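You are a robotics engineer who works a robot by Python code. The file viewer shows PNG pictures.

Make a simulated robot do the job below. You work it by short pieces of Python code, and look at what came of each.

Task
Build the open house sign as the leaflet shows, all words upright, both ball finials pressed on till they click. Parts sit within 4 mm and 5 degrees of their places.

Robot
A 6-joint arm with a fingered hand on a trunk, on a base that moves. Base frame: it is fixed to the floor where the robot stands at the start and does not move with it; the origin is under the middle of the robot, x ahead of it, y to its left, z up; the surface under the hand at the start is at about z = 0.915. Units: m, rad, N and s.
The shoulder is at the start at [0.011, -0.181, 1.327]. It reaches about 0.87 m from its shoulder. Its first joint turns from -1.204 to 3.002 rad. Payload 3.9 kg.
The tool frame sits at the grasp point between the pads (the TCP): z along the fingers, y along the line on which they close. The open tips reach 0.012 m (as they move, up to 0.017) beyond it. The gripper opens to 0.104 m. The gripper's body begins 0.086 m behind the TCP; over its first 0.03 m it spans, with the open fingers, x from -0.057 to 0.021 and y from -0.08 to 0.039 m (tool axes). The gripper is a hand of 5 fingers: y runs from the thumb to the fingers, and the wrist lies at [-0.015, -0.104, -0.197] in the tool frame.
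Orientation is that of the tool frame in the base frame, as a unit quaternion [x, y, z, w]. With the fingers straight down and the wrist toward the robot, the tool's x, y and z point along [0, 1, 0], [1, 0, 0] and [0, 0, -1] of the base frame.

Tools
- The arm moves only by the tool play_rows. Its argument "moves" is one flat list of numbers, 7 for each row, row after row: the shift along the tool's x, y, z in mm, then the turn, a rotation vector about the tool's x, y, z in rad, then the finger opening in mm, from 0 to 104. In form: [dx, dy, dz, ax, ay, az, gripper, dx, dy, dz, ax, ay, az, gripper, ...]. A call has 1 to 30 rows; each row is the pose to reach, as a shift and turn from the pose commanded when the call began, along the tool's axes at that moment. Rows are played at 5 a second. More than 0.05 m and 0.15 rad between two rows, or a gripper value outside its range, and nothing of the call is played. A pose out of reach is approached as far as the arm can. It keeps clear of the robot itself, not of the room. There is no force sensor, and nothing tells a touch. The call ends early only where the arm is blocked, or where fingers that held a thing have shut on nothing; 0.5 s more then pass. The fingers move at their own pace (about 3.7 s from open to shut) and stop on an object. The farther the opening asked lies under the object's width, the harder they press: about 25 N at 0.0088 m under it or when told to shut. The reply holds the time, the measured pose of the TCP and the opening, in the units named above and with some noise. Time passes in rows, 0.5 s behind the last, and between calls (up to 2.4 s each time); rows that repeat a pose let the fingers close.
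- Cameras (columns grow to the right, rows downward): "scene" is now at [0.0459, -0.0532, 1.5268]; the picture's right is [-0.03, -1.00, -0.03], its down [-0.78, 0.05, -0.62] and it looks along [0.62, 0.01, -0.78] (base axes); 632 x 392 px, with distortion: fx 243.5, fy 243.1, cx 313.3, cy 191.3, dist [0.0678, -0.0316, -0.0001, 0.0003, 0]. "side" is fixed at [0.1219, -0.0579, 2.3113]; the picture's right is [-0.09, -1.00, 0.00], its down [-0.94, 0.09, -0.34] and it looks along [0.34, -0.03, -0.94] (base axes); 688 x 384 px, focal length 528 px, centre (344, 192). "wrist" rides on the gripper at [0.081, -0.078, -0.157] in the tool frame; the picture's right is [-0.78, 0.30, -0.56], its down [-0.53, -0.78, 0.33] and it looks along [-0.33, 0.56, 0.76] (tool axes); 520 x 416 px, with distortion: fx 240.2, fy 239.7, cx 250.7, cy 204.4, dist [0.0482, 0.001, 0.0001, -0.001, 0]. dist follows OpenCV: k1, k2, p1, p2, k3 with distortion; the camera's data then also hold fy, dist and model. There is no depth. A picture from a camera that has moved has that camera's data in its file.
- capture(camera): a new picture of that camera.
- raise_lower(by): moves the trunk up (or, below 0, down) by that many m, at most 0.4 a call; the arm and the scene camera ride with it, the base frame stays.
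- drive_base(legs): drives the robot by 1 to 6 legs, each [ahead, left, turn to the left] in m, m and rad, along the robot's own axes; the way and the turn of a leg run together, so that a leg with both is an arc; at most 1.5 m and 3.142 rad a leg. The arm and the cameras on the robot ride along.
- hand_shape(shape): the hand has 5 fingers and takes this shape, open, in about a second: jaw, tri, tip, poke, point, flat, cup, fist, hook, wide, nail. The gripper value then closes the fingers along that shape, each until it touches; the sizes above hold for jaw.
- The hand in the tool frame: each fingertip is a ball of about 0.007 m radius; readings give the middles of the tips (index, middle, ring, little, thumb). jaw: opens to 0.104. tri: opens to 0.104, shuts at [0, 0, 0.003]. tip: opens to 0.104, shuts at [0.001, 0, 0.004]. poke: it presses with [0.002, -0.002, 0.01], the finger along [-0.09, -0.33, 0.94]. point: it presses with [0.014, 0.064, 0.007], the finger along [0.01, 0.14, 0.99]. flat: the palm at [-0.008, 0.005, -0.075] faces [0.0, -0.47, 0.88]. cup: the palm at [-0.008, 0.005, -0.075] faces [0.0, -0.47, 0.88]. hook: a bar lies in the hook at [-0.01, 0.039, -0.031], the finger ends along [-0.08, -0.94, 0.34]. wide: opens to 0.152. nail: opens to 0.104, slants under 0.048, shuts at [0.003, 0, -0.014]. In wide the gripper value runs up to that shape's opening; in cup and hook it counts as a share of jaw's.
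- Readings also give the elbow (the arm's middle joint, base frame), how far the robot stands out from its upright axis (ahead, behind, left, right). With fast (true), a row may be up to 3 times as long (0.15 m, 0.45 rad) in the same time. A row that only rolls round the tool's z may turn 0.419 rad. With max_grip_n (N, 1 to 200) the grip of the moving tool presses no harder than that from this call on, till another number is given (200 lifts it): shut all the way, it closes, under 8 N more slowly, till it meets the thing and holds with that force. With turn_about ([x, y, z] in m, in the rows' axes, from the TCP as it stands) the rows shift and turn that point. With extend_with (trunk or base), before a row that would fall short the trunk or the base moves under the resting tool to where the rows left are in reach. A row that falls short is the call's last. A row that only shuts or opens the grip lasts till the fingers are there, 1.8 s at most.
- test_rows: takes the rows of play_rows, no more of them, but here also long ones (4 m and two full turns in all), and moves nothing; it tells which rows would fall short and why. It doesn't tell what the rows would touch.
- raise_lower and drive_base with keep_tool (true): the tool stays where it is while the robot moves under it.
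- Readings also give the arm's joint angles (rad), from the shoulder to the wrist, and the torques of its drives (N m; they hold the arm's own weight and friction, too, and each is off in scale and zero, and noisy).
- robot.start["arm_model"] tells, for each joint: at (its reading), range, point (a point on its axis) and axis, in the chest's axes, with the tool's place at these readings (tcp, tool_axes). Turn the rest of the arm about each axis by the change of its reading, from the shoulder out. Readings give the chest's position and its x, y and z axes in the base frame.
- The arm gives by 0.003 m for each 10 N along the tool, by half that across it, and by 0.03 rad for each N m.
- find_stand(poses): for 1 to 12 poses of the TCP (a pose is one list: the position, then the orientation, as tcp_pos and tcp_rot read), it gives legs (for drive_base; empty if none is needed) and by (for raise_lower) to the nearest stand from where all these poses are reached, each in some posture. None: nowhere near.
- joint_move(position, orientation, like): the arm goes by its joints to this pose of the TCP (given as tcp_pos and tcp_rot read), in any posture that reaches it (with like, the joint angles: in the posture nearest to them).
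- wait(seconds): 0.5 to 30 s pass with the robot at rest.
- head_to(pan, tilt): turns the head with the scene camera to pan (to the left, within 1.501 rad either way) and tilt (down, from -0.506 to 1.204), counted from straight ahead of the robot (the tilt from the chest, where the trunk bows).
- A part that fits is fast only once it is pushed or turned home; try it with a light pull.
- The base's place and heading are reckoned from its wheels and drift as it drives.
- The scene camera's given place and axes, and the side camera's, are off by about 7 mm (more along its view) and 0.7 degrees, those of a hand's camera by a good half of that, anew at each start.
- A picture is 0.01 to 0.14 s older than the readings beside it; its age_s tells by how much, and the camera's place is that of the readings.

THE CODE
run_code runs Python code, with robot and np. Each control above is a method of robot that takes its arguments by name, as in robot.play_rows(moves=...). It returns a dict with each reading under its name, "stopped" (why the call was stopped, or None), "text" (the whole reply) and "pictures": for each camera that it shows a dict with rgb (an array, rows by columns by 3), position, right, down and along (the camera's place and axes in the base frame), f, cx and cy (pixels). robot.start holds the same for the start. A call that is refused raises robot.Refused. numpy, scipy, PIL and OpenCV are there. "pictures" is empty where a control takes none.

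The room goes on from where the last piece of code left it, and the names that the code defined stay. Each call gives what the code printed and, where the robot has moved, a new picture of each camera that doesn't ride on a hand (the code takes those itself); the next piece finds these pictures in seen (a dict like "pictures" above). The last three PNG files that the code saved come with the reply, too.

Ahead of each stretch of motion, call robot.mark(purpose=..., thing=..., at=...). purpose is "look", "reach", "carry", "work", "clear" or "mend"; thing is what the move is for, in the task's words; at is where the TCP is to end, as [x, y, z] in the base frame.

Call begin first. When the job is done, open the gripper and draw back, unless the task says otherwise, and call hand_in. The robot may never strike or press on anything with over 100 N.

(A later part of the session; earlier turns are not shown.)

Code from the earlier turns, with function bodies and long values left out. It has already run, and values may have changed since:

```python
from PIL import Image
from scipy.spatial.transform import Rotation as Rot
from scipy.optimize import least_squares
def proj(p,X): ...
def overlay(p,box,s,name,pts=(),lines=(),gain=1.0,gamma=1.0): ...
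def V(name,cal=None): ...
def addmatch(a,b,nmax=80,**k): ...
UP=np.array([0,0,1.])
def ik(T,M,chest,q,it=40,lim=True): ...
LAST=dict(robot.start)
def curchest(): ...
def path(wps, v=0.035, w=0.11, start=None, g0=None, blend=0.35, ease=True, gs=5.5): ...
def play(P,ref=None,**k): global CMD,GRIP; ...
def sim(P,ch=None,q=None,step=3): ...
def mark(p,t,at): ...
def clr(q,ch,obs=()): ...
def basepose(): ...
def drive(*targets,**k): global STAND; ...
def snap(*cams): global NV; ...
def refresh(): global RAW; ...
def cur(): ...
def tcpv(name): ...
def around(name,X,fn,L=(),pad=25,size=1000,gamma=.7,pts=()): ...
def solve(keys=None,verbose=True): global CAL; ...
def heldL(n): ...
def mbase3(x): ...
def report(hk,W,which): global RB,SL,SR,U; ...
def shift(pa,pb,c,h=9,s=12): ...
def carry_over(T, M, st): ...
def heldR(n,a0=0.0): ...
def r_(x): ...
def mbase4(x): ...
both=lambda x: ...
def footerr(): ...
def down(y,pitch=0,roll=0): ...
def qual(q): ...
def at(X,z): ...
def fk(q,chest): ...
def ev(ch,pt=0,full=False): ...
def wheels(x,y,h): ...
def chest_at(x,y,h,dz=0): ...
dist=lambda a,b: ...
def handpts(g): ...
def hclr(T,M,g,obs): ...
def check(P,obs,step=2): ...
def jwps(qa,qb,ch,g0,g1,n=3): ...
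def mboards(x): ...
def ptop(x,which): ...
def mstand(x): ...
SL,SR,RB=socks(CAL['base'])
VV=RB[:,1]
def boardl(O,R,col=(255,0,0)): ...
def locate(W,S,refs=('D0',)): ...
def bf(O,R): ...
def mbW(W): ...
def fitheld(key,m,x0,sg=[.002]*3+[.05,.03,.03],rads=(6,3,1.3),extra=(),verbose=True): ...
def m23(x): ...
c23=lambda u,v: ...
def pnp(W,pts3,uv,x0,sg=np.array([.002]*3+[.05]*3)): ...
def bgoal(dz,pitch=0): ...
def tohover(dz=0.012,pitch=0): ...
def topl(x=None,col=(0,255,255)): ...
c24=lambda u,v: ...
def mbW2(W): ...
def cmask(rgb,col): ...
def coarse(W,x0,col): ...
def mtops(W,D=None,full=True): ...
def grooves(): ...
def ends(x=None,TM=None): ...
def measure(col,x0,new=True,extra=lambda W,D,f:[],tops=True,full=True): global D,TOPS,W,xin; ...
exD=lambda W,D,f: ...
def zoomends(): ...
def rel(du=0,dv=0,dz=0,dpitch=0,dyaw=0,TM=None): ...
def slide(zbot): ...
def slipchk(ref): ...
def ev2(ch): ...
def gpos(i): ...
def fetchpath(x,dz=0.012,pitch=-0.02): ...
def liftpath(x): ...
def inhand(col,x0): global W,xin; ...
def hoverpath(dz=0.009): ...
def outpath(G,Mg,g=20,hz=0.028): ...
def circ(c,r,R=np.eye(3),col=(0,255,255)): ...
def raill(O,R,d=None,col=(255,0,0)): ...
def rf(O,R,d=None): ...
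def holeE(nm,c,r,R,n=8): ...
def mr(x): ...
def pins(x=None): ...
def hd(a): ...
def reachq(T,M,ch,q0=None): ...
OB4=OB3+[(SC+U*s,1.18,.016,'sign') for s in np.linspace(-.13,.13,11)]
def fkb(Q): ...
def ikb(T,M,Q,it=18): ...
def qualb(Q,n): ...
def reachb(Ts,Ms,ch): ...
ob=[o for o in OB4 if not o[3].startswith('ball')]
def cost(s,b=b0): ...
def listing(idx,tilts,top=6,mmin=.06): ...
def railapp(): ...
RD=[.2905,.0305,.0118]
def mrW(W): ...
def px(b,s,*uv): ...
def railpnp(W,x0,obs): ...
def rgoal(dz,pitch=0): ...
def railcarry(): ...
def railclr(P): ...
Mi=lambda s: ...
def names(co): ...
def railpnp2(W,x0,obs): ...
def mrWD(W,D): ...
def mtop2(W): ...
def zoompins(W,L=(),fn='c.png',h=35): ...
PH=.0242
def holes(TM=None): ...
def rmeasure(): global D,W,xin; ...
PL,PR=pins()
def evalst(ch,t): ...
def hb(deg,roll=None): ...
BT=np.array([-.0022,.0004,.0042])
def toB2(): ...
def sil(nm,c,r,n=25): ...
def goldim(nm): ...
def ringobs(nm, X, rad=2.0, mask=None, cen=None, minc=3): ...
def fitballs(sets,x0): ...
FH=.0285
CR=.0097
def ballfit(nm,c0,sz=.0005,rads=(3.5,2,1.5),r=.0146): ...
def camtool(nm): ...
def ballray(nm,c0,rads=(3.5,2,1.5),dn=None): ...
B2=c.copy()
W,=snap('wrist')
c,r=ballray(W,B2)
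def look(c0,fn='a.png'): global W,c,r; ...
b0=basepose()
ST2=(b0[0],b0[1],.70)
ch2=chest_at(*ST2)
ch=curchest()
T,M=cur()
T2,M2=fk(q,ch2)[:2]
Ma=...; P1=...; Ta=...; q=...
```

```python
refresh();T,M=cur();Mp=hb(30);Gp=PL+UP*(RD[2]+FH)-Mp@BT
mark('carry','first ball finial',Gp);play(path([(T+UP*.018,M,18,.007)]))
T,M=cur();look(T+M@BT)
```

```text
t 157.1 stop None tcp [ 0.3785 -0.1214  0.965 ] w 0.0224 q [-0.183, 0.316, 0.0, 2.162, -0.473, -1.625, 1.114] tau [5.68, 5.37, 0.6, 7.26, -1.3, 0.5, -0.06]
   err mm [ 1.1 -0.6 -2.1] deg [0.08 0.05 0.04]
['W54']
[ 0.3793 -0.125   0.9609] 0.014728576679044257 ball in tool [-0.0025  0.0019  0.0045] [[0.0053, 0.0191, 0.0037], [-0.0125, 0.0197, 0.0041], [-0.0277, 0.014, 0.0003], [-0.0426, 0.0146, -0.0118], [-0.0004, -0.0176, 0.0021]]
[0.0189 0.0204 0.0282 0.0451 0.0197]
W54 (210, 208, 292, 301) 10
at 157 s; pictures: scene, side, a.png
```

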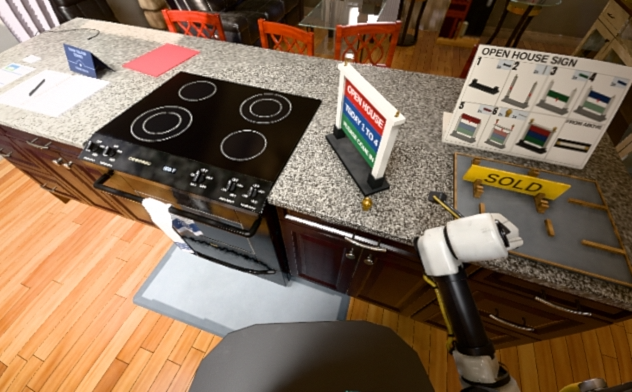

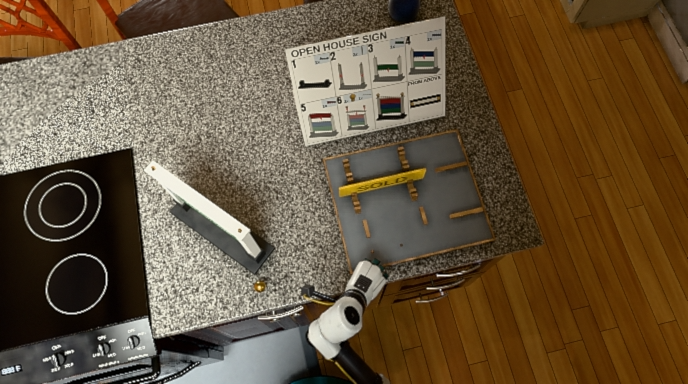

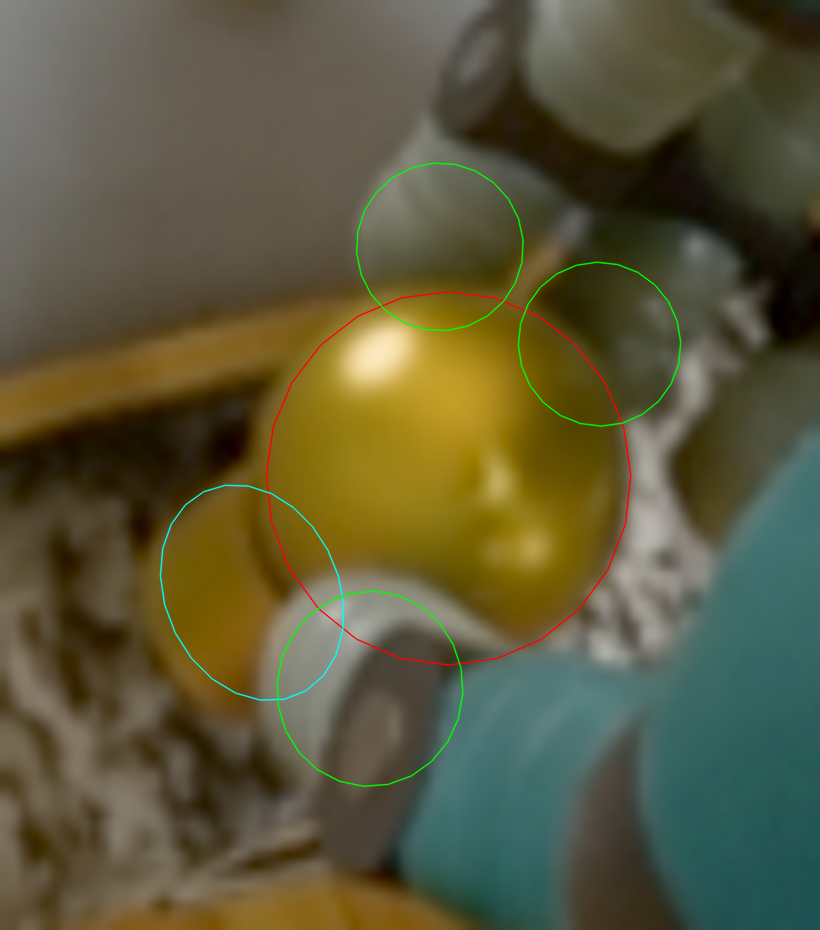

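```python
refresh();T,M=cur();Ta=np.array([0.62,0.03,1.235]);Ma=hb(0)
mark('carry','first ball finial',Gp)
play(path([(T+np.array([.035,.005,.044]),M,18,.025),(np.array([0.53,-0.06,1.11]),hb(-18),18),(Ta,Ma,18)],v=.036))
assert LAST['grip_width']>.0205
drive(ST2)
W,S,D=snap('wrist','scene','side');locate(W,S)
T,M=cur();L=raill(*rgoal(0))+[circ(p_+UP*PH,.002,col=(0,255,0)) for p_ in pins()]
overlay(V(W),(0,0,520,416),2,'a.png',lines=L);overlay(V(W),(200,205,295,300),10,'b.png',gamma=.7);print(LAST['fingertips'])
```

```text
t 160.9 stop None tcp [0.6215 0.0292 1.2343] w 0.0225 q [1.011, 0.244, 0.0, 1.445, -0.134, -1.663, 0.286] tau [17.94, 2.83, 0.37, 6.93, -0.63, 1.05, 0.04]
   err mm [ 1.5 -0.8 -0.7] deg [ 0.06  0.41 -0.16]
t 162.5 stop None tcp [0.6182 0.1733 1.2341] w 0.0225 q [1.011, 0.244, 0.0, 1.445, -0.134, -1.663, 0.286] tau [18.17, 2.65, 0.0, 6.63, -0.73, 1.02, 0.03]
base [-0.1217  0.0715  0.704 ] chest [-0.1342, 0.0524, 1.3265] [0.0053, 0.001, 1.0]
['W55', 'S55', 'D55']
S55 D0 84 shift [0.1596 0.8013] [0.4958 0.4624]
W55 D0 489 shift [-0.6676  2.2241] [0.2876 0.4819]
stand [-0.6074  3.6122 10.139 ] v [-0.0982  0.3205 -0.2851  1.1178 -1.2428  1.4672] tcp [0.6177 0.174  1.2341] base [-0.122   0.0713  0.7051]
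[[0.0042, 0.0196, 0.0037], [-0.0115, 0.0174, 0.0045], [-0.0277, 0.014, 0.0003], [-0.0426, 0.0146, -0.0118], [0.0002, -0.018, 0.0031]]
at 162 s; pictures: scene, side, a.png, b.png
```

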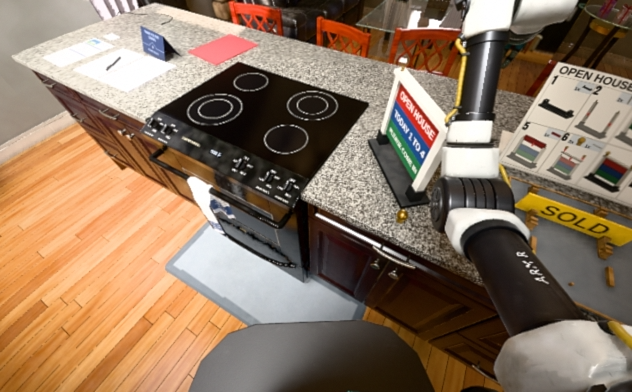

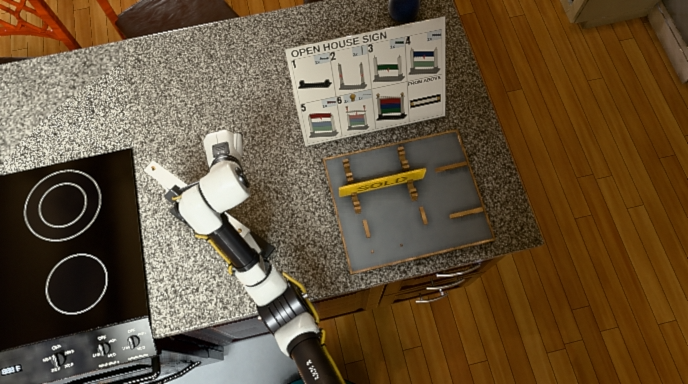

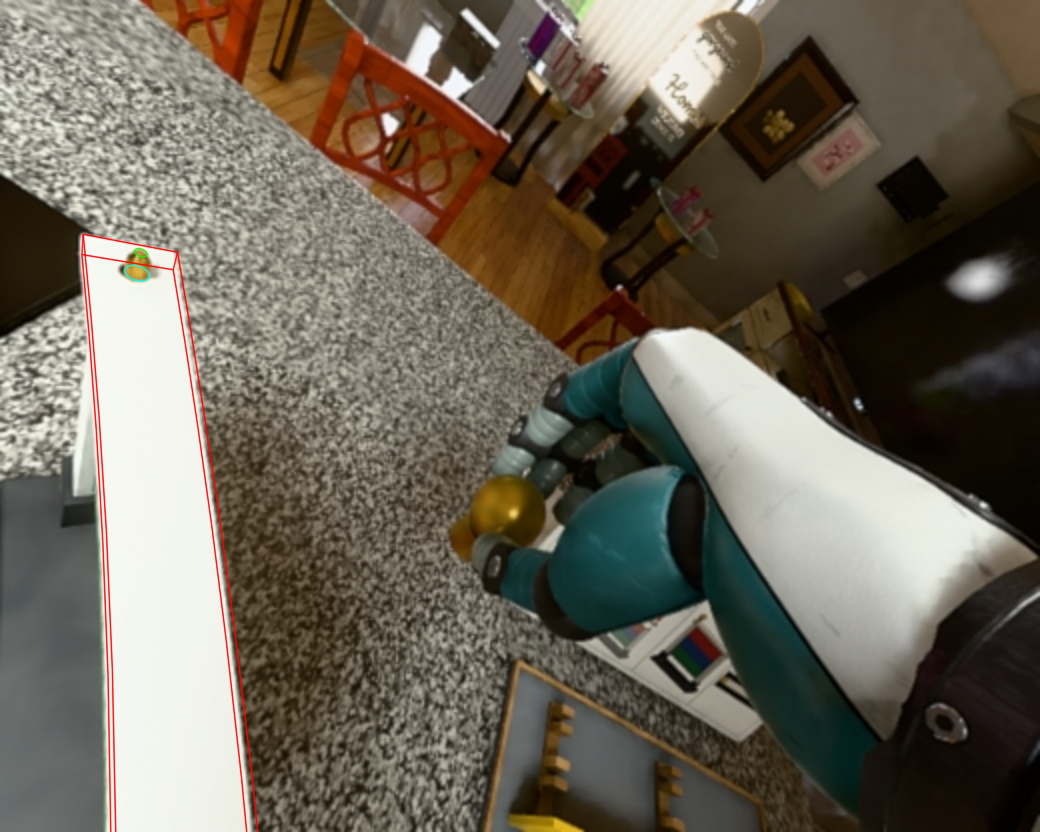

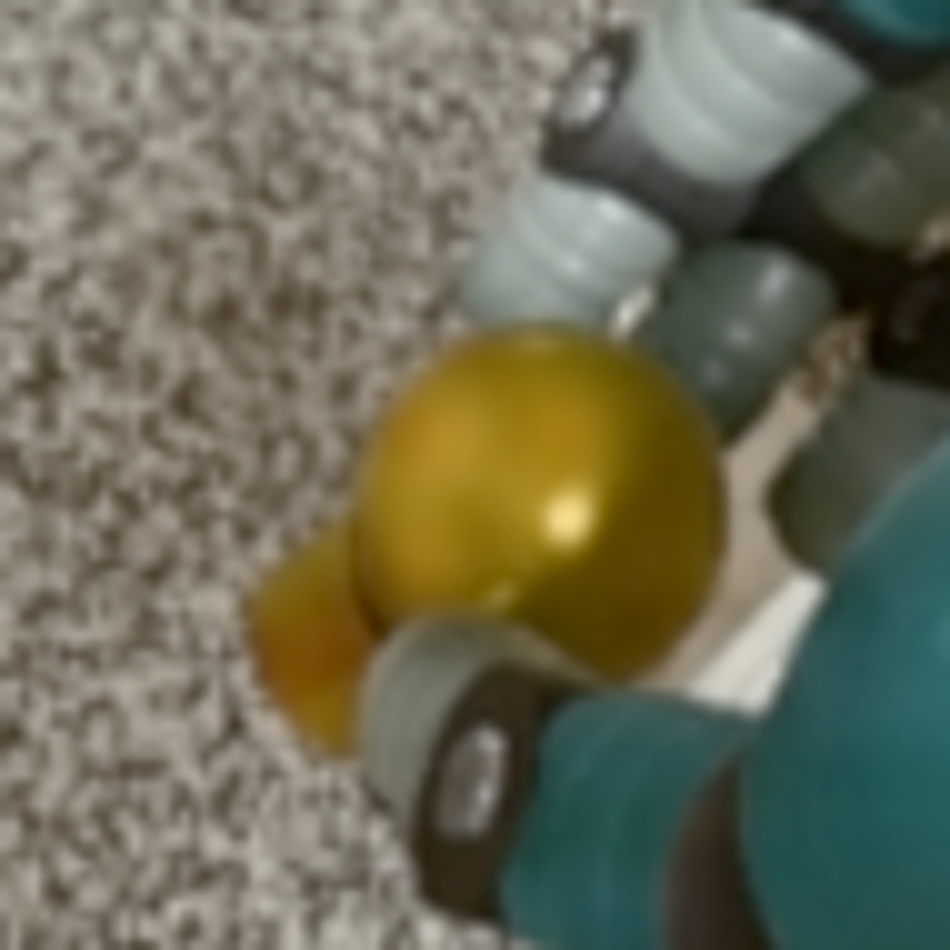

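```python
def fincurves(o,c,ax,br,cr,fh):
    # o camera place, c ball centre, ax unit vector ball->mouth
    d=c-o;L=np.linalg.norm(d);d=d/L;a=np.cross(d,ax);a/=np.linalg.norm(a);b=np.cross(a,d);t=np.linspace(.75,2*np.pi-.75,50)
    ball=c-d*br*br/L+br*np.sqrt(1-(br/L)**2)*(np.sin(t)[:,None]*a+np.cos(t)[:,None]*b)
    m=c+ax*fh;e=np.cross(a,ax);e*=np.sign(e@b);t=np.linspace(-np.pi/2,np.pi/2,24)
    rim=m+cr*(np.sin(t)[:,None]*a+np.cos(t)[:,None]*e);s=np.linspace(.001,.009,5)[:,None]
    return [ball,rim,m+cr*a-ax*s,m-cr*a-ax*s]
def finobs(nm,C,c,ax,rad,occ=()):
    p=V(nm);out=[]
    for i,X in enumerate(C):
        u=proj(p,X);mask=np.ones(len(X),bool)
        for (uc,rr) in occ: mask&=np.linalg.norm(u-uc,axis=1)>rr
        out.append(ringobs(nm,X,rad,mask,proj(p,c+ax*(0 if i==0 else .022))[0]))
    return out
def axof(v,ax0): return Rot.from_rotvec([v[0],v[1],0]).apply(ax0)
def fitfin(nm,c0,ax0,occ,sh,sgc=.001,sga=.15,sgs=1e-5,fn='a.png',rads=(3,2,1.3),extra=()):
    p=V(nm);x0=np.r_[c0,0,0,sh];sg=np.r_[np.ones(3)*sgc,sga,sga,np.ones(3)*sgs];y=np.zeros(8)
    cv=lambda y:(lambda x:fincurves(p['position'],x[:3],axof(x[3:5],ax0),*x[5:]))(x0+y*sg)
    for rad in rads:
        x=x0+y*sg;O=finobs(nm,cv(y),x[:3],axof(x[3:5],ax0),rad,occ)
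        rs=lambda y:[((proj(p,X)-u)*nn).sum(1)*ok/.5 for X,(u,nn,ok) in zip(cv(y),O)]
        y=least_squares(lambda y:np.r_[np.concatenate(rs(y)),np.repeat(y,9)/3],y,loss='soft_l1').x
    x=x0+y*sg;print(nm,[(int(o[2].sum()),round(float(r[o[2]].std()*.5),2) if o[2].any() else 0) for o,r in zip(O,rs(y))],'shape',np.round(x[5:]*1000,2))
    if fn:
        L=[(X,(255,0,0)) for X in cv(y)]+list(extra);around(nm,np.vstack([l[0] for l in L]),fn,L,pad=14,gamma=.7)
    return x[:3],axof(x[3:5],ax0),x[5:]
sh=np.array([.0153,.0097,.0285])
print(fitfin('W51',B2,-UP,[((241,288),13)],sh,[.002,.002,.0001],.001,.001,'a.png'))
print(fitfin('W49',B2,-UP,[((241,294),13)],sh,[.002,.002,.0001],.001,.001,'b.png'))
OCC=[((246,277),12.5),((256,281),11)]
T,M=camtool(W);cF,aF,s_=fitfin(W,T+M@[-.002,.0012,.0045],-UP,OCC,sh,[.002,.002,.0004],.15,[.0005,.0005,1e-5],'c.png');print((cF-T)@M,aF,aF@M,np.linalg.norm(T+np.array(LAST['fingertips'])@M.T-cF,axis=1))
```

```text
W51 [(50, 0.48), (15, 0.22), (5, 0.28), (2, 0.31)] shape [15.35 10.26 26.95]
W51 (214, 224, 289, 294) 13
(array([ 0.377 , -0.1203,  0.9426]), array([-0.0001, -0.0001, -1.    ]), array([0.0154, 0.0103, 0.027 ]))
W49 [(42, 0.5), (24, 0.26), (4, 0.54), (4, 0.1)] shape [15.35  9.97 27.  ]
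W49 (190, 235, 262, 302) 13
(array([ 0.377 , -0.1204,  0.9426]), array([ 0.0002,  0.    , -1.    ]), array([0.0154, 0.01  , 0.027 ]))
W55 [(42, 0.21), (19, 0.29), (5, 0.19), (0, 0)] shape [14.89  9.38 28.5 ]
W55 (210, 223, 286, 294) 13
[-0.0025  0.0013  0.0045] [-0.1191 -0.0059 -0.9929] [ 0.0156 -0.3071  0.9515] [0.0195 0.0185 0.0286 0.0453 0.0195]
at 162 s; pictures: a.png, b.png, c.png
```

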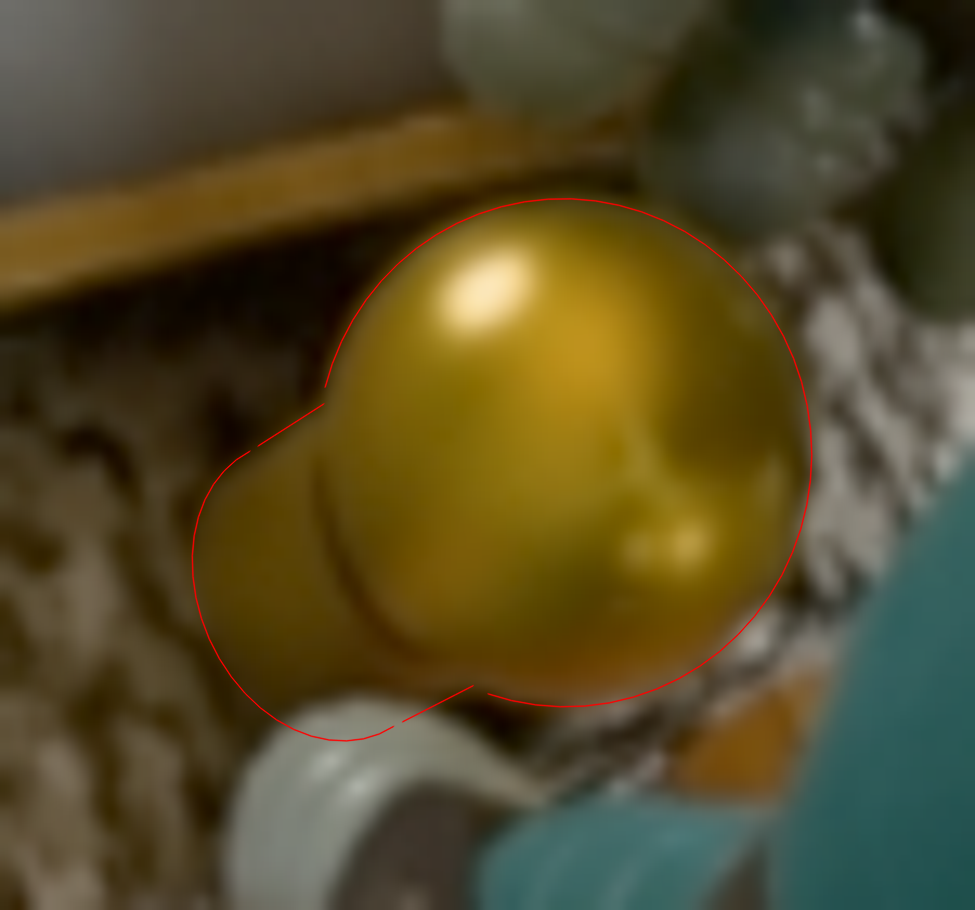

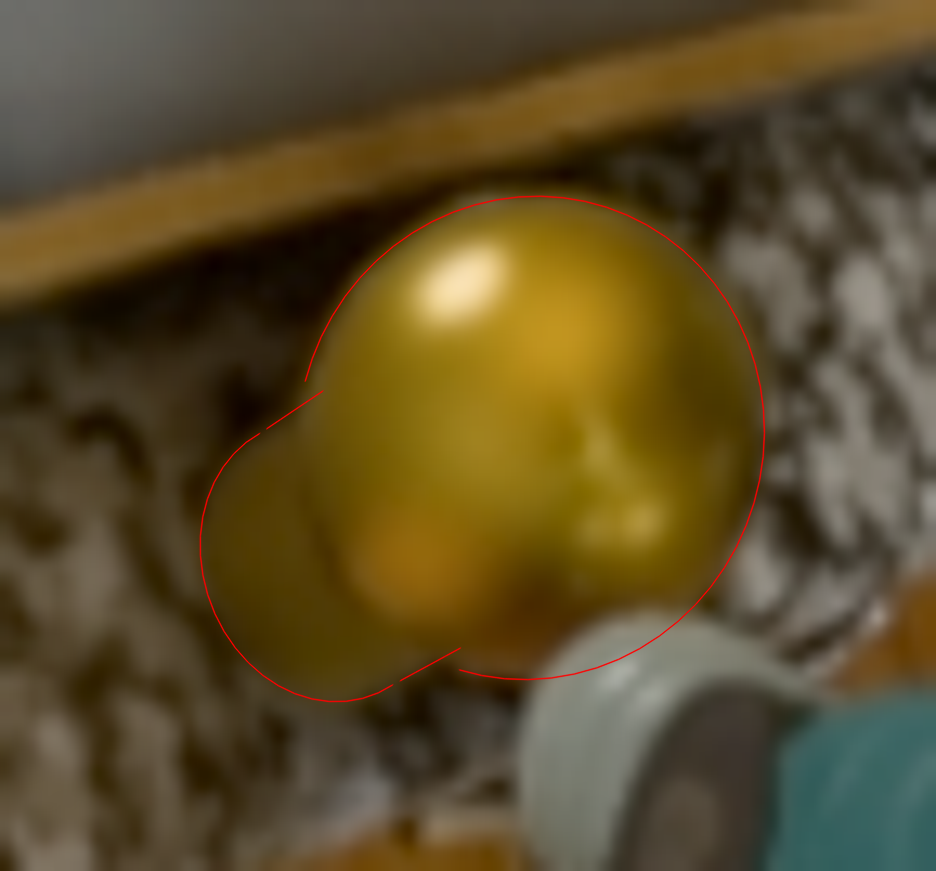

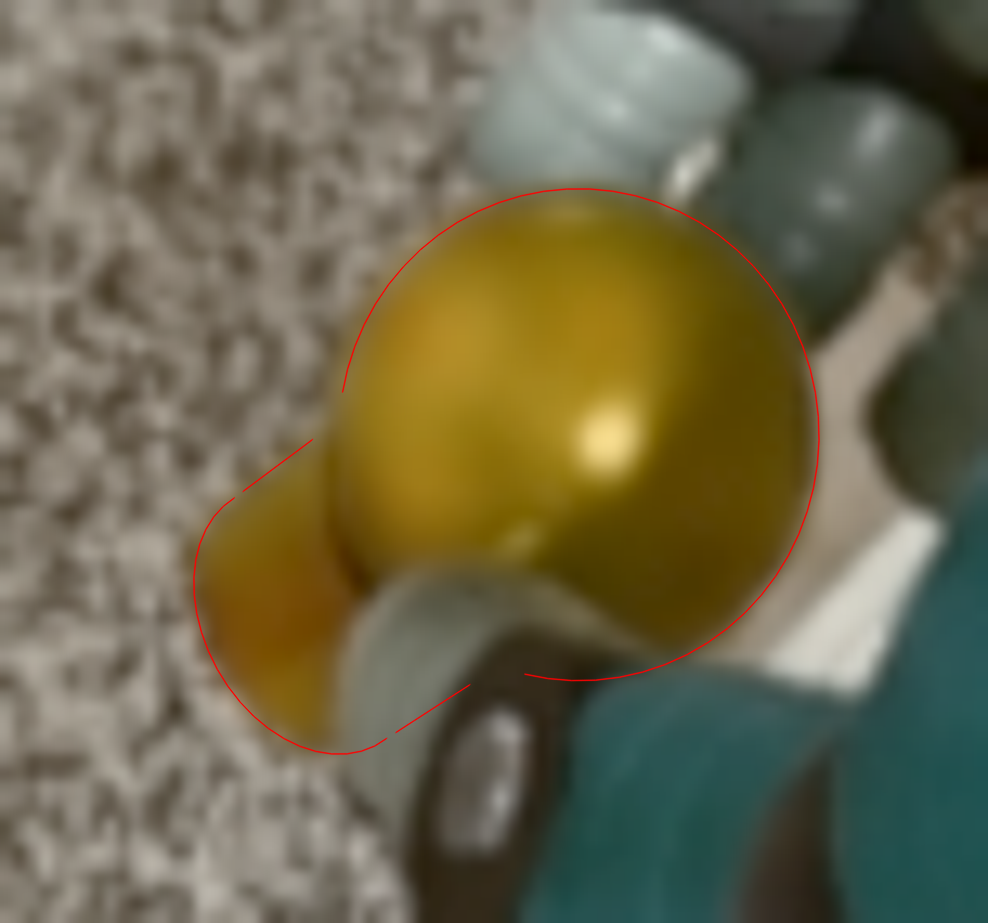

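```python
FH=.028;sh=np.array([.0149,.0095,FH])
def held(W,fn='a.png',cz=None,extra=()):
    global cT,aT
    T,M=camtool(W);c_,a_,s_=fitfin(W,T+M@cT,M@aT,OCC,sh,[.002,.002,cz or .0003],.1,1e-5,fn,extra=extra);cT=(c_-T)@M;aT=a_@M
    print('in tool',np.round(cT*1000,1),np.round(aT,3),'tilt deg UV',np.round(np.degrees(a_@RB[:,:2]),1));return c_,a_
cT=np.array([-.0025,.0013,.0045]);aT=np.array([0.0156,-0.3071,0.9515]);held(W)
def fgoal(P,dz,yaw):
    # mouth dz above the rail's top
    M=hb(yaw);a=M@aT;r=np.cross(a,-UP);M=Rot.from_rotvec(r/np.linalg.norm(r)*np.arcsin(np.linalg.norm(r))).as_matrix()@M
    return P+UP*(RD[2]+dz+FH)-M@cT,M
PT=PH-RD[2]
refresh();Th,Mh=fgoal(PL,PT+.012,30)
P=path([(Th+UP*.008+np.array([-.002,-.02,0]),Mh,18),(Th,Mh,18,.012)],v=.034,w=.09);check(P+[(*fgoal(PL,-.015,30),18)],ob,2)
```

```text
W55 [(42, 0.19), (18, 0.31), (5, 0.09), (0, 0)] shape [14.9  9.5 28. ]
W55 (210, 223, 286, 294) 13
in tool [-2.4  1.3  4.5] [ 0.02  -0.321  0.947] tilt deg UV [-5.2  5.6]
0 [0.618 0.181 1.235] [ 1.02  0.23  0.    1.43 -0.14 -1.64  0.28]  (0.067, 'fore0-postR') (0.078, 'sign', 16)
2 [0.622 0.234 1.238] [ 1.06  0.15  0.    1.34 -0.14 -1.53  0.22]  (0.069, 'fore0-postR') (0.057, 'sign', 16)
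4 [0.627 0.297 1.241] [ 1.12  0.08  0.    1.19 -0.13 -1.38  0.15]  (0.081, 'fore0-postR') (0.044, 'postL', 0)
6 [0.63  0.339 1.239] [ 1.17  0.03  0.    1.06 -0.14 -1.26  0.12]  (0.089, 'palm-postL') (0.028, 'postL', 16)
8 [0.631 0.348 1.235] [ 1.19  0.01  0.    1.01 -0.15 -1.23  0.13]  (0.083, 'palm-postL') (0.024, 'postL', 16)
9 [0.631 0.348 1.196] [ 1.11  0.02  0.    1.03 -0.16 -1.17  0.14]  (0.046, 'palm-postL') (-0.008, 'postL', 16)
10 rows: every row is in reach
at 162 s; pictures: scene, side, a.png
```

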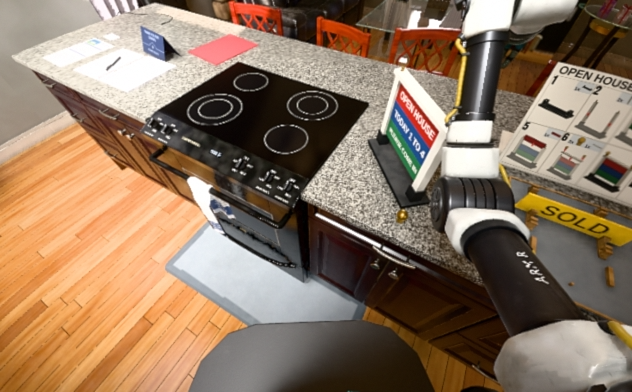

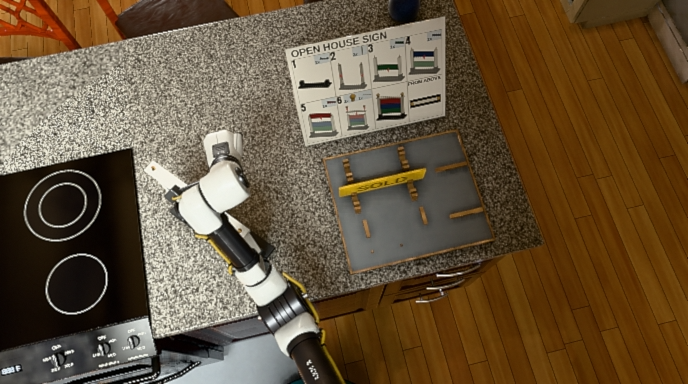

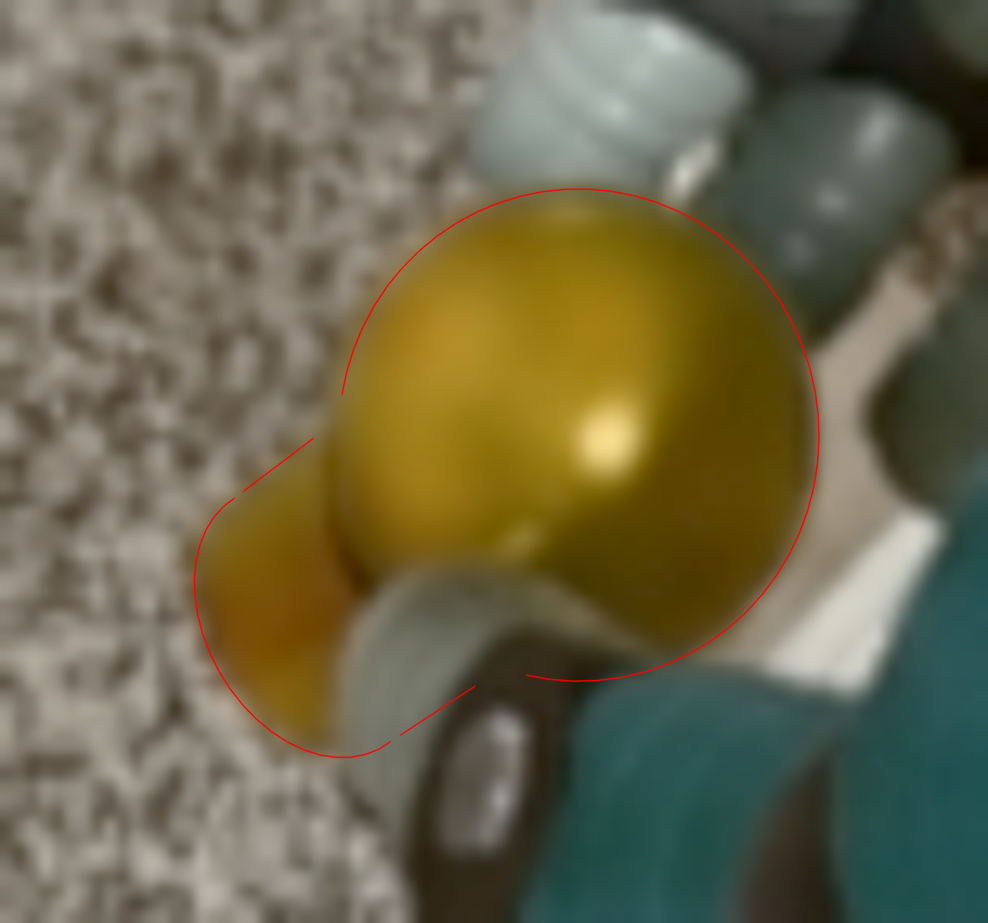

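```python
refresh();YW=45;Th,Mh=fgoal(PL,PT+.012,YW)
P=path([(Th+UP*.008+np.array([-.002,-.02,0]),Mh,18),(Th,Mh,18,.010)],v=.03,w=.085);q=sim(P,step=4)
mark('carry','first ball finial',fgoal(PL,0,YW)[0]);play(P)
def pinl(P): return [circ(P+UP*PH,.002,col=(0,255,0)),circ(P+UP*RD[2],.004,col=(0,255,0))]
def fmeasure(P,ref='D0'):
    global W,D,S
    refresh();W,S,D=snap('wrist','scene','side');addmatch(W,ref,80,h=20,step=22,srch=8);solve(['v_'+W],False)
    c_,a_=held(W,'a.png',extra=pinl(P));m=c_+a_*FH
    print('mouth vs pin (U,V, z over rail top)',np.round((m-P-UP*RD[2])@RB*1000,1),'ball',np.round((c_-P-UP*(RD[2]+FH))@RB*1000,1),'cam corr',np.round((camtool(W)[0]-cur()[0])*1000,1))
    L=raill(*rgoal(0))+pinl(P);u=proj(V(W),P+UP*.02)[0].astype(int);overlay(V(W),(u[0]-70,u[1]-70,u[0]+70,u[1]+70),6,'b.png',lines=L)
    ims=[]
    for nm in(S,D):
        u=proj(V(nm),P+UP*.03)[0].astype(int);ims.append(overlay(V(nm),(u[0]-25,u[1]-25,u[0]+25,u[1]+25),12,None,lines=pinl(P)+[(X,(255,0,0)) for X in fincurves(V(nm)['position'],c_,a_,*sh)]))
    Image.fromarray(np.hstack(ims)).save('c.png');return c_,a_
fmeasure(PL);print(LAST['fingertips'])
```

```text
0 [0.618 0.179 1.234] [ 1.02  0.24  0.    1.43 -0.13 -1.65  0.27] m 0.36  elbow [0.28 0.06 1.18]
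4 [0.623 0.254 1.239] [ 1.07  0.18  0.    1.33  0.02 -1.49  0.09] m 0.52  elbow [0.28 0.09 1.2 ]
8 [0.629 0.329 1.241] [ 1.17  0.13  0.    1.11  0.18 -1.32 -0.13] m 0.53  elbow [0.28 0.11 1.23]
11 [0.631 0.348 1.235] [ 1.2   0.1   0.    1.04  0.16 -1.26 -0.14] m 0.50  elbow [0.28 0.12 1.23]
t 165.2 stop None tcp [0.6295 0.3476 1.2351] w 0.0222 q [1.194, 0.098, 0.0, 1.045, 0.161, -1.264, -0.134] tau [21.52, 0.87, 0.25, 7.89, -0.57, 1.27, 0.05]
   err mm [-1.2  0.1  0.1] deg [ 0.26 -0.15 -0.12]
['W56', 'S56', 'D56']
W56 D0 245 shift [0.7773 1.0651] [0.3156 0.3517]
W56 [(42, 0.46), (18, 0.18), (5, 0.06), (0, 0)] shape [14.9  9.5 28. ]
W56 (200, 223, 285, 300) 11
in tool [-1.8  0.3  4.2] [-0.013 -0.267  0.963] tilt deg UV [ 3.4 -2.1]
mouth vs pin (U,V, z over rail top) [ 1.   0.5 24.4] ball [-0.7  1.5 24.3] cam corr [ 0.7  0.7 -0.2]
[[0.0062, 0.0179, 0.0045], [-0.0115, 0.0174, 0.0045], [-0.0277, 0.014, 0.0003], [-0.0426, 0.0146, -0.0118], [0.0002, -0.018, 0.0031]]
at 165 s; pictures: scene, side, a.png, b.png, c.png
```

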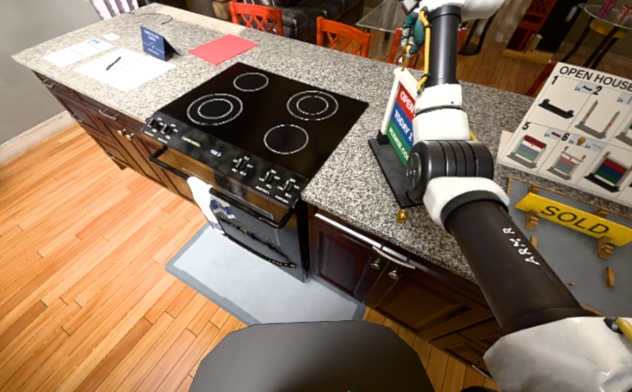

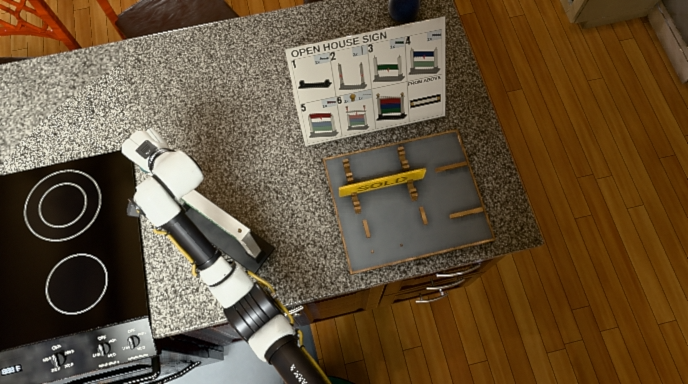

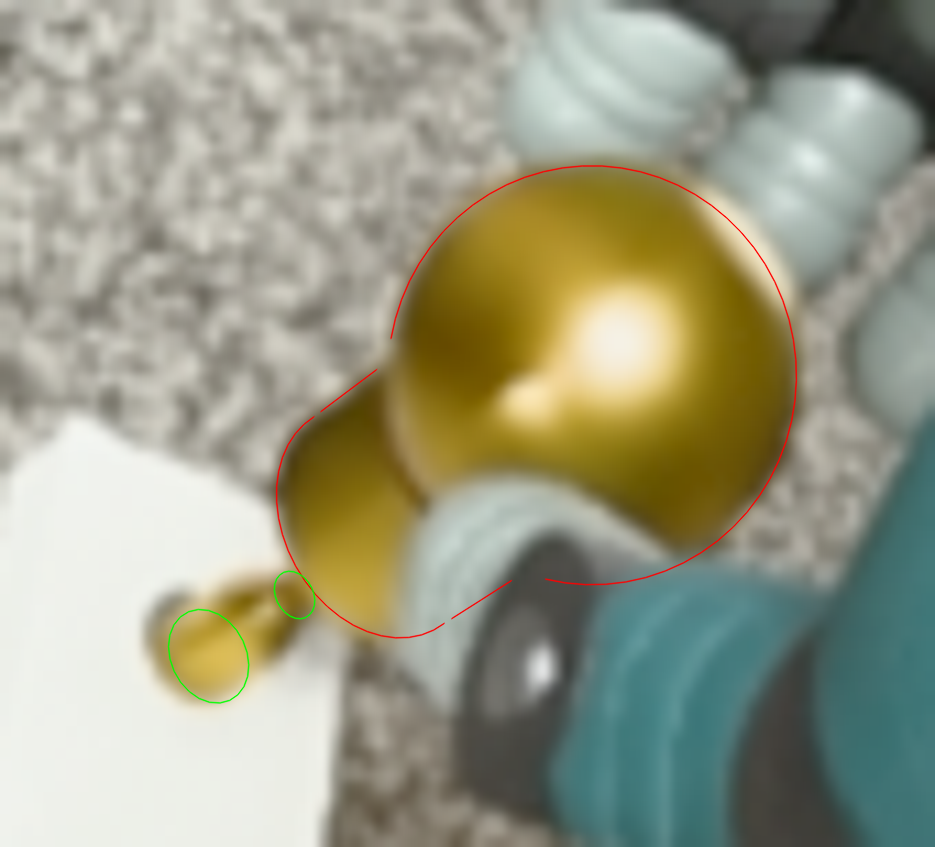

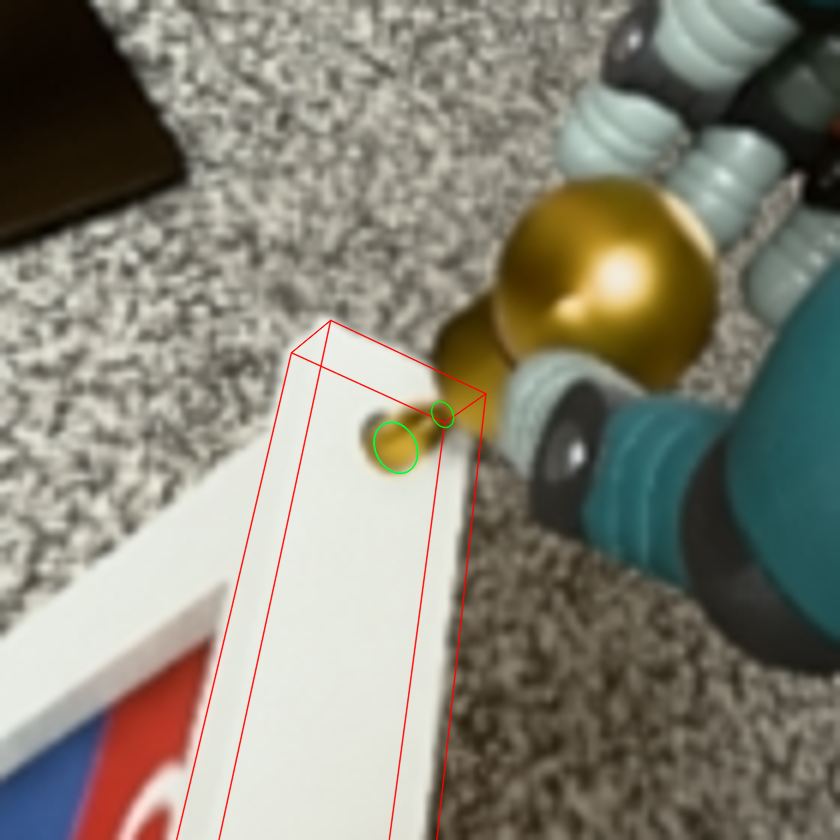

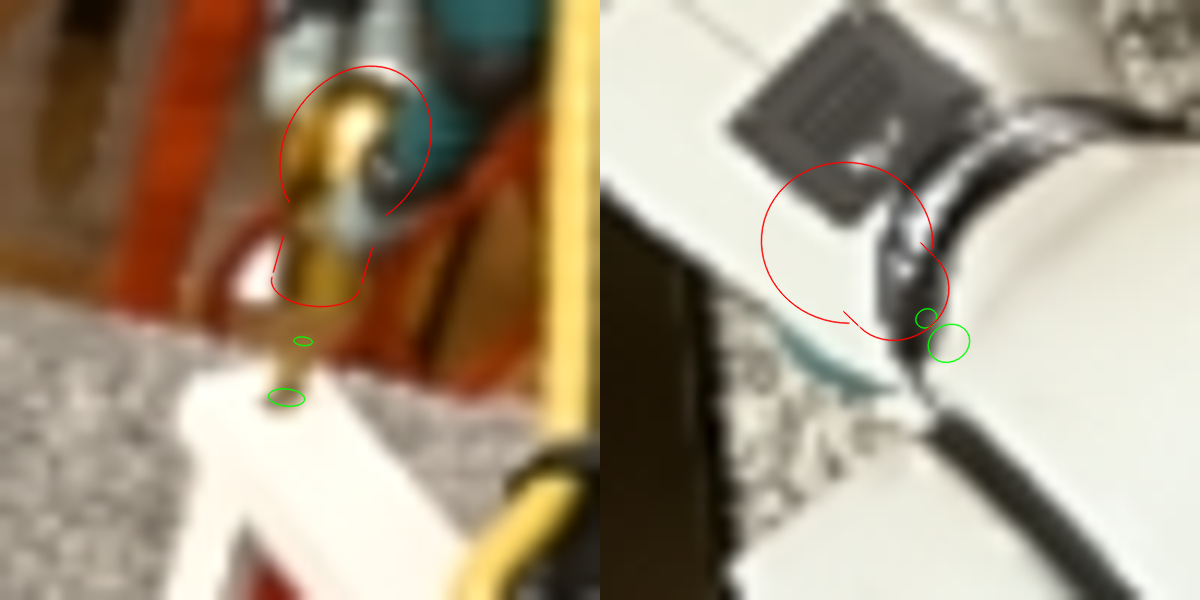

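```python
def true():
    # current tool pose, corrected by the last solved wrist view
    T,M=cur();T1,M1=camtool(W);T0,M0=tcpv(W);return T+T1-T0,M1@M0.T@M
def corr(T,M):
    T1,M1=camtool(W);T0,M0=tcpv(W);return T-(T1-T0),M0@M1.T@M
cT=np.array([-.002,.0008,.0043]);aT=np.array([-0.004,-0.289,0.957]);aT/=np.linalg.norm(aT)
PL=PL+VV*.0005
refresh();T1,M1=corr(*fgoal(PL,PT+.0015,YW))
mark('carry','first ball finial',fgoal(PL,0,YW)[0]);play(path([(T1,M1,18,.004)]));fmeasure(PL,'W56');print(LAST['fingertips'])
```

```text
t 166.3 stop None tcp [0.6315 0.3469 1.224 ] w 0.0222 q [1.211, 0.101, 0.0, 0.993, 0.173, -1.274, -0.131] tau [21.67, 1.02, 0.65, 8.12, -0.5, 1.08, -0.05]
   err mm [ 1.  -0.3 -0.8] deg [-0.34 -0.01  0.01]
['W57', 'S57', 'D57']
W57 W56 228 shift [0.291  0.8004] [0.3707 0.2937]
W57 [(42, 0.46), (15, 0.33), (5, 0.1), (0, 0)] shape [14.9  9.5 28. ]
W57 (206, 223, 285, 294) 12
in tool [-1.8  0.4  4.2] [-0.015 -0.283  0.959] tilt deg UV [ 0.1 -0.9]
mouth vs pin (U,V, z over rail top) [-0.8 -0.7 13.6] ball [-0.9 -0.3 13.6] cam corr [-0.3  0.4  0.4]
[[0.0062, 0.0179, 0.0045], [-0.0115, 0.0174, 0.0045], [-0.0277, 0.014, 0.0003], [-0.0426, 0.0146, -0.0118], [0.0002, -0.018, 0.0031]]
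at 166 s; pictures: scene, side, a.png, b.png, c.png
```

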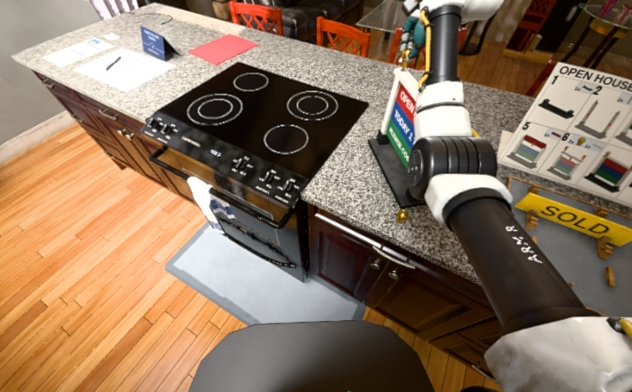

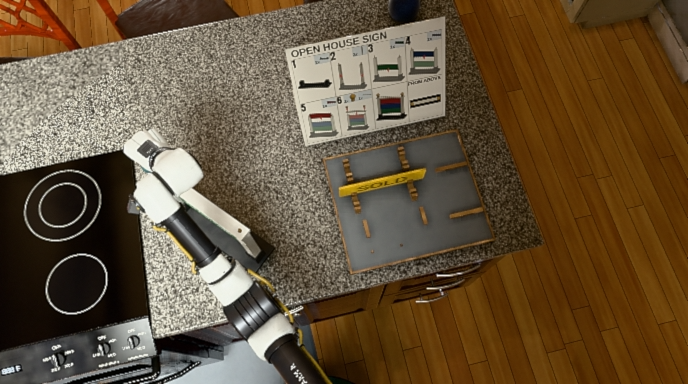

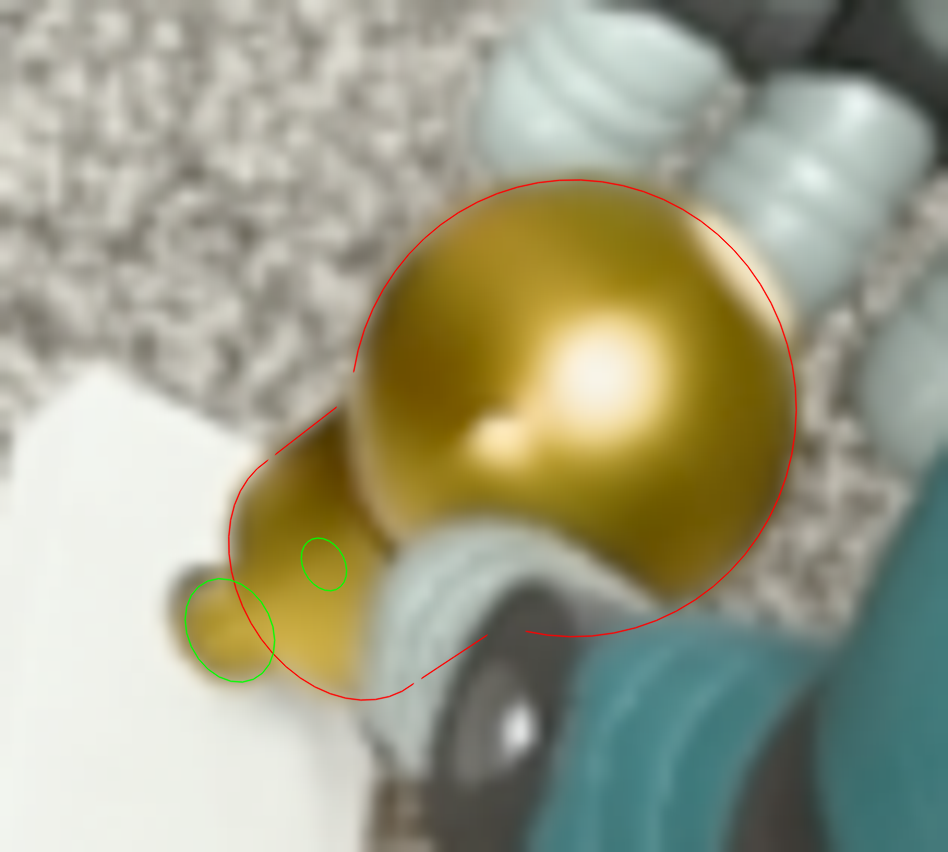

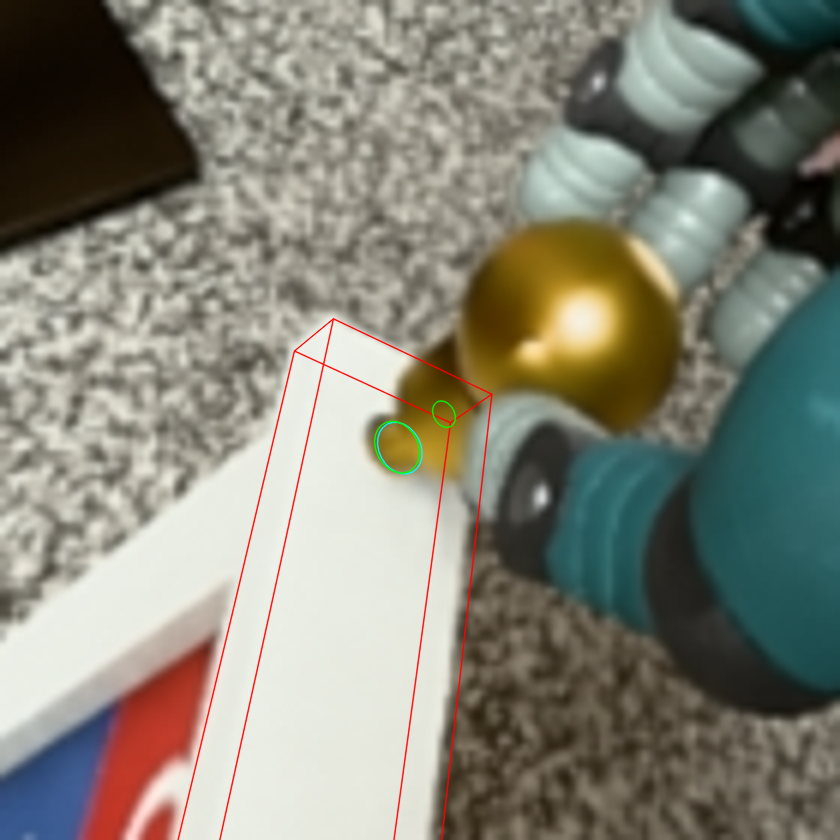

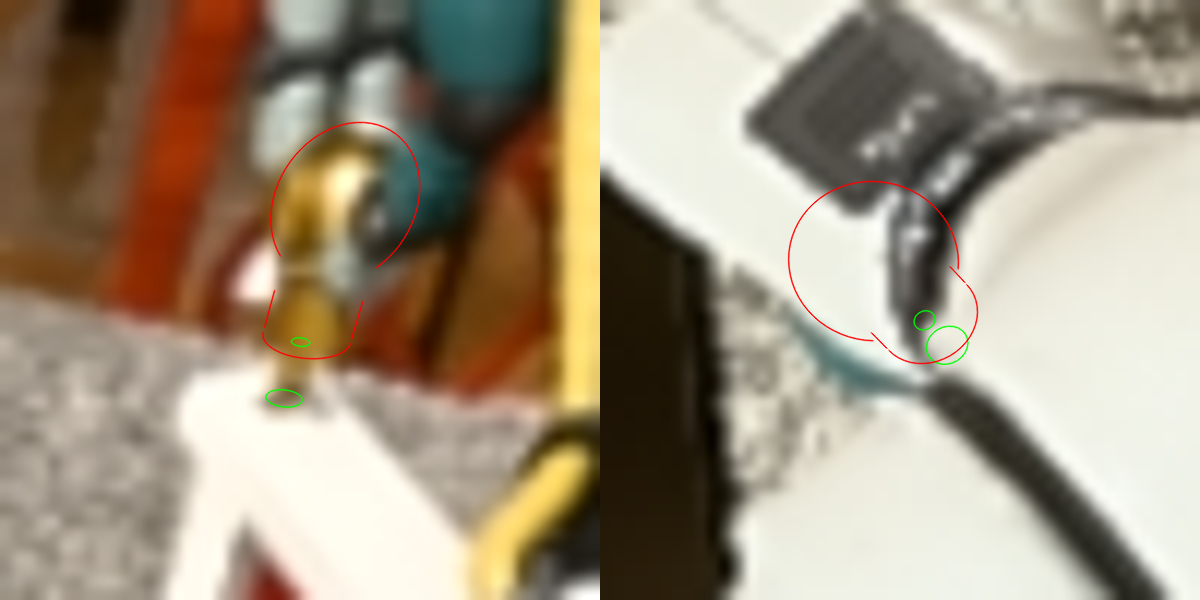

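```python
refresh();T1,M1=corr(*fgoal(PL,.003,YW));M1=cur()[1]
mark('carry','first ball finial',T1);play(path([(T1+UP*.008,M1,18,.003),(T1,M1,18,.003)]));fmeasure(PL,'W56');print(LAST['fingertips'])
```

```text
t 167.8 stop None tcp [0.6321 0.3476 1.214 ] w 0.0222 q [1.192, 0.101, 0.0, 0.995, 0.173, -1.258, -0.133] tau [21.51, 1.13, 0.44, 8.62, -0.5, 1.22, 0.0]
   err mm [ 0.2 -0.1  0.6] deg [-0.01  0.02 -0.01]
['W58', 'S58', 'D58']
W58 W56 221 shift [0.1558 0.3637] [0.3606 0.2123]
W58 [(41, 0.44), (18, 0.18), (5, 0.13), (0, 0)] shape [14.9  9.5 28. ]
W58 (210, 223, 285, 294) 13
in tool [-2.   0.6  4.4] [-0.008 -0.287  0.958] tilt deg UV [-0.1 -0.4]
mouth vs pin (U,V, z over rail top) [ 0.1 -0.8  3.4] ball [ 0.2 -0.6  3.4] cam corr [-0.3  0.2  0.2]
[[0.0062, 0.0179, 0.0045], [-0.0115, 0.0174, 0.0045], [-0.0277, 0.014, 0.0003], [-0.0426, 0.0146, -0.0118], [0.0002, -0.018, 0.0031]]
at 168 s; pictures: scene, side, a.png, b.png, c.png
```

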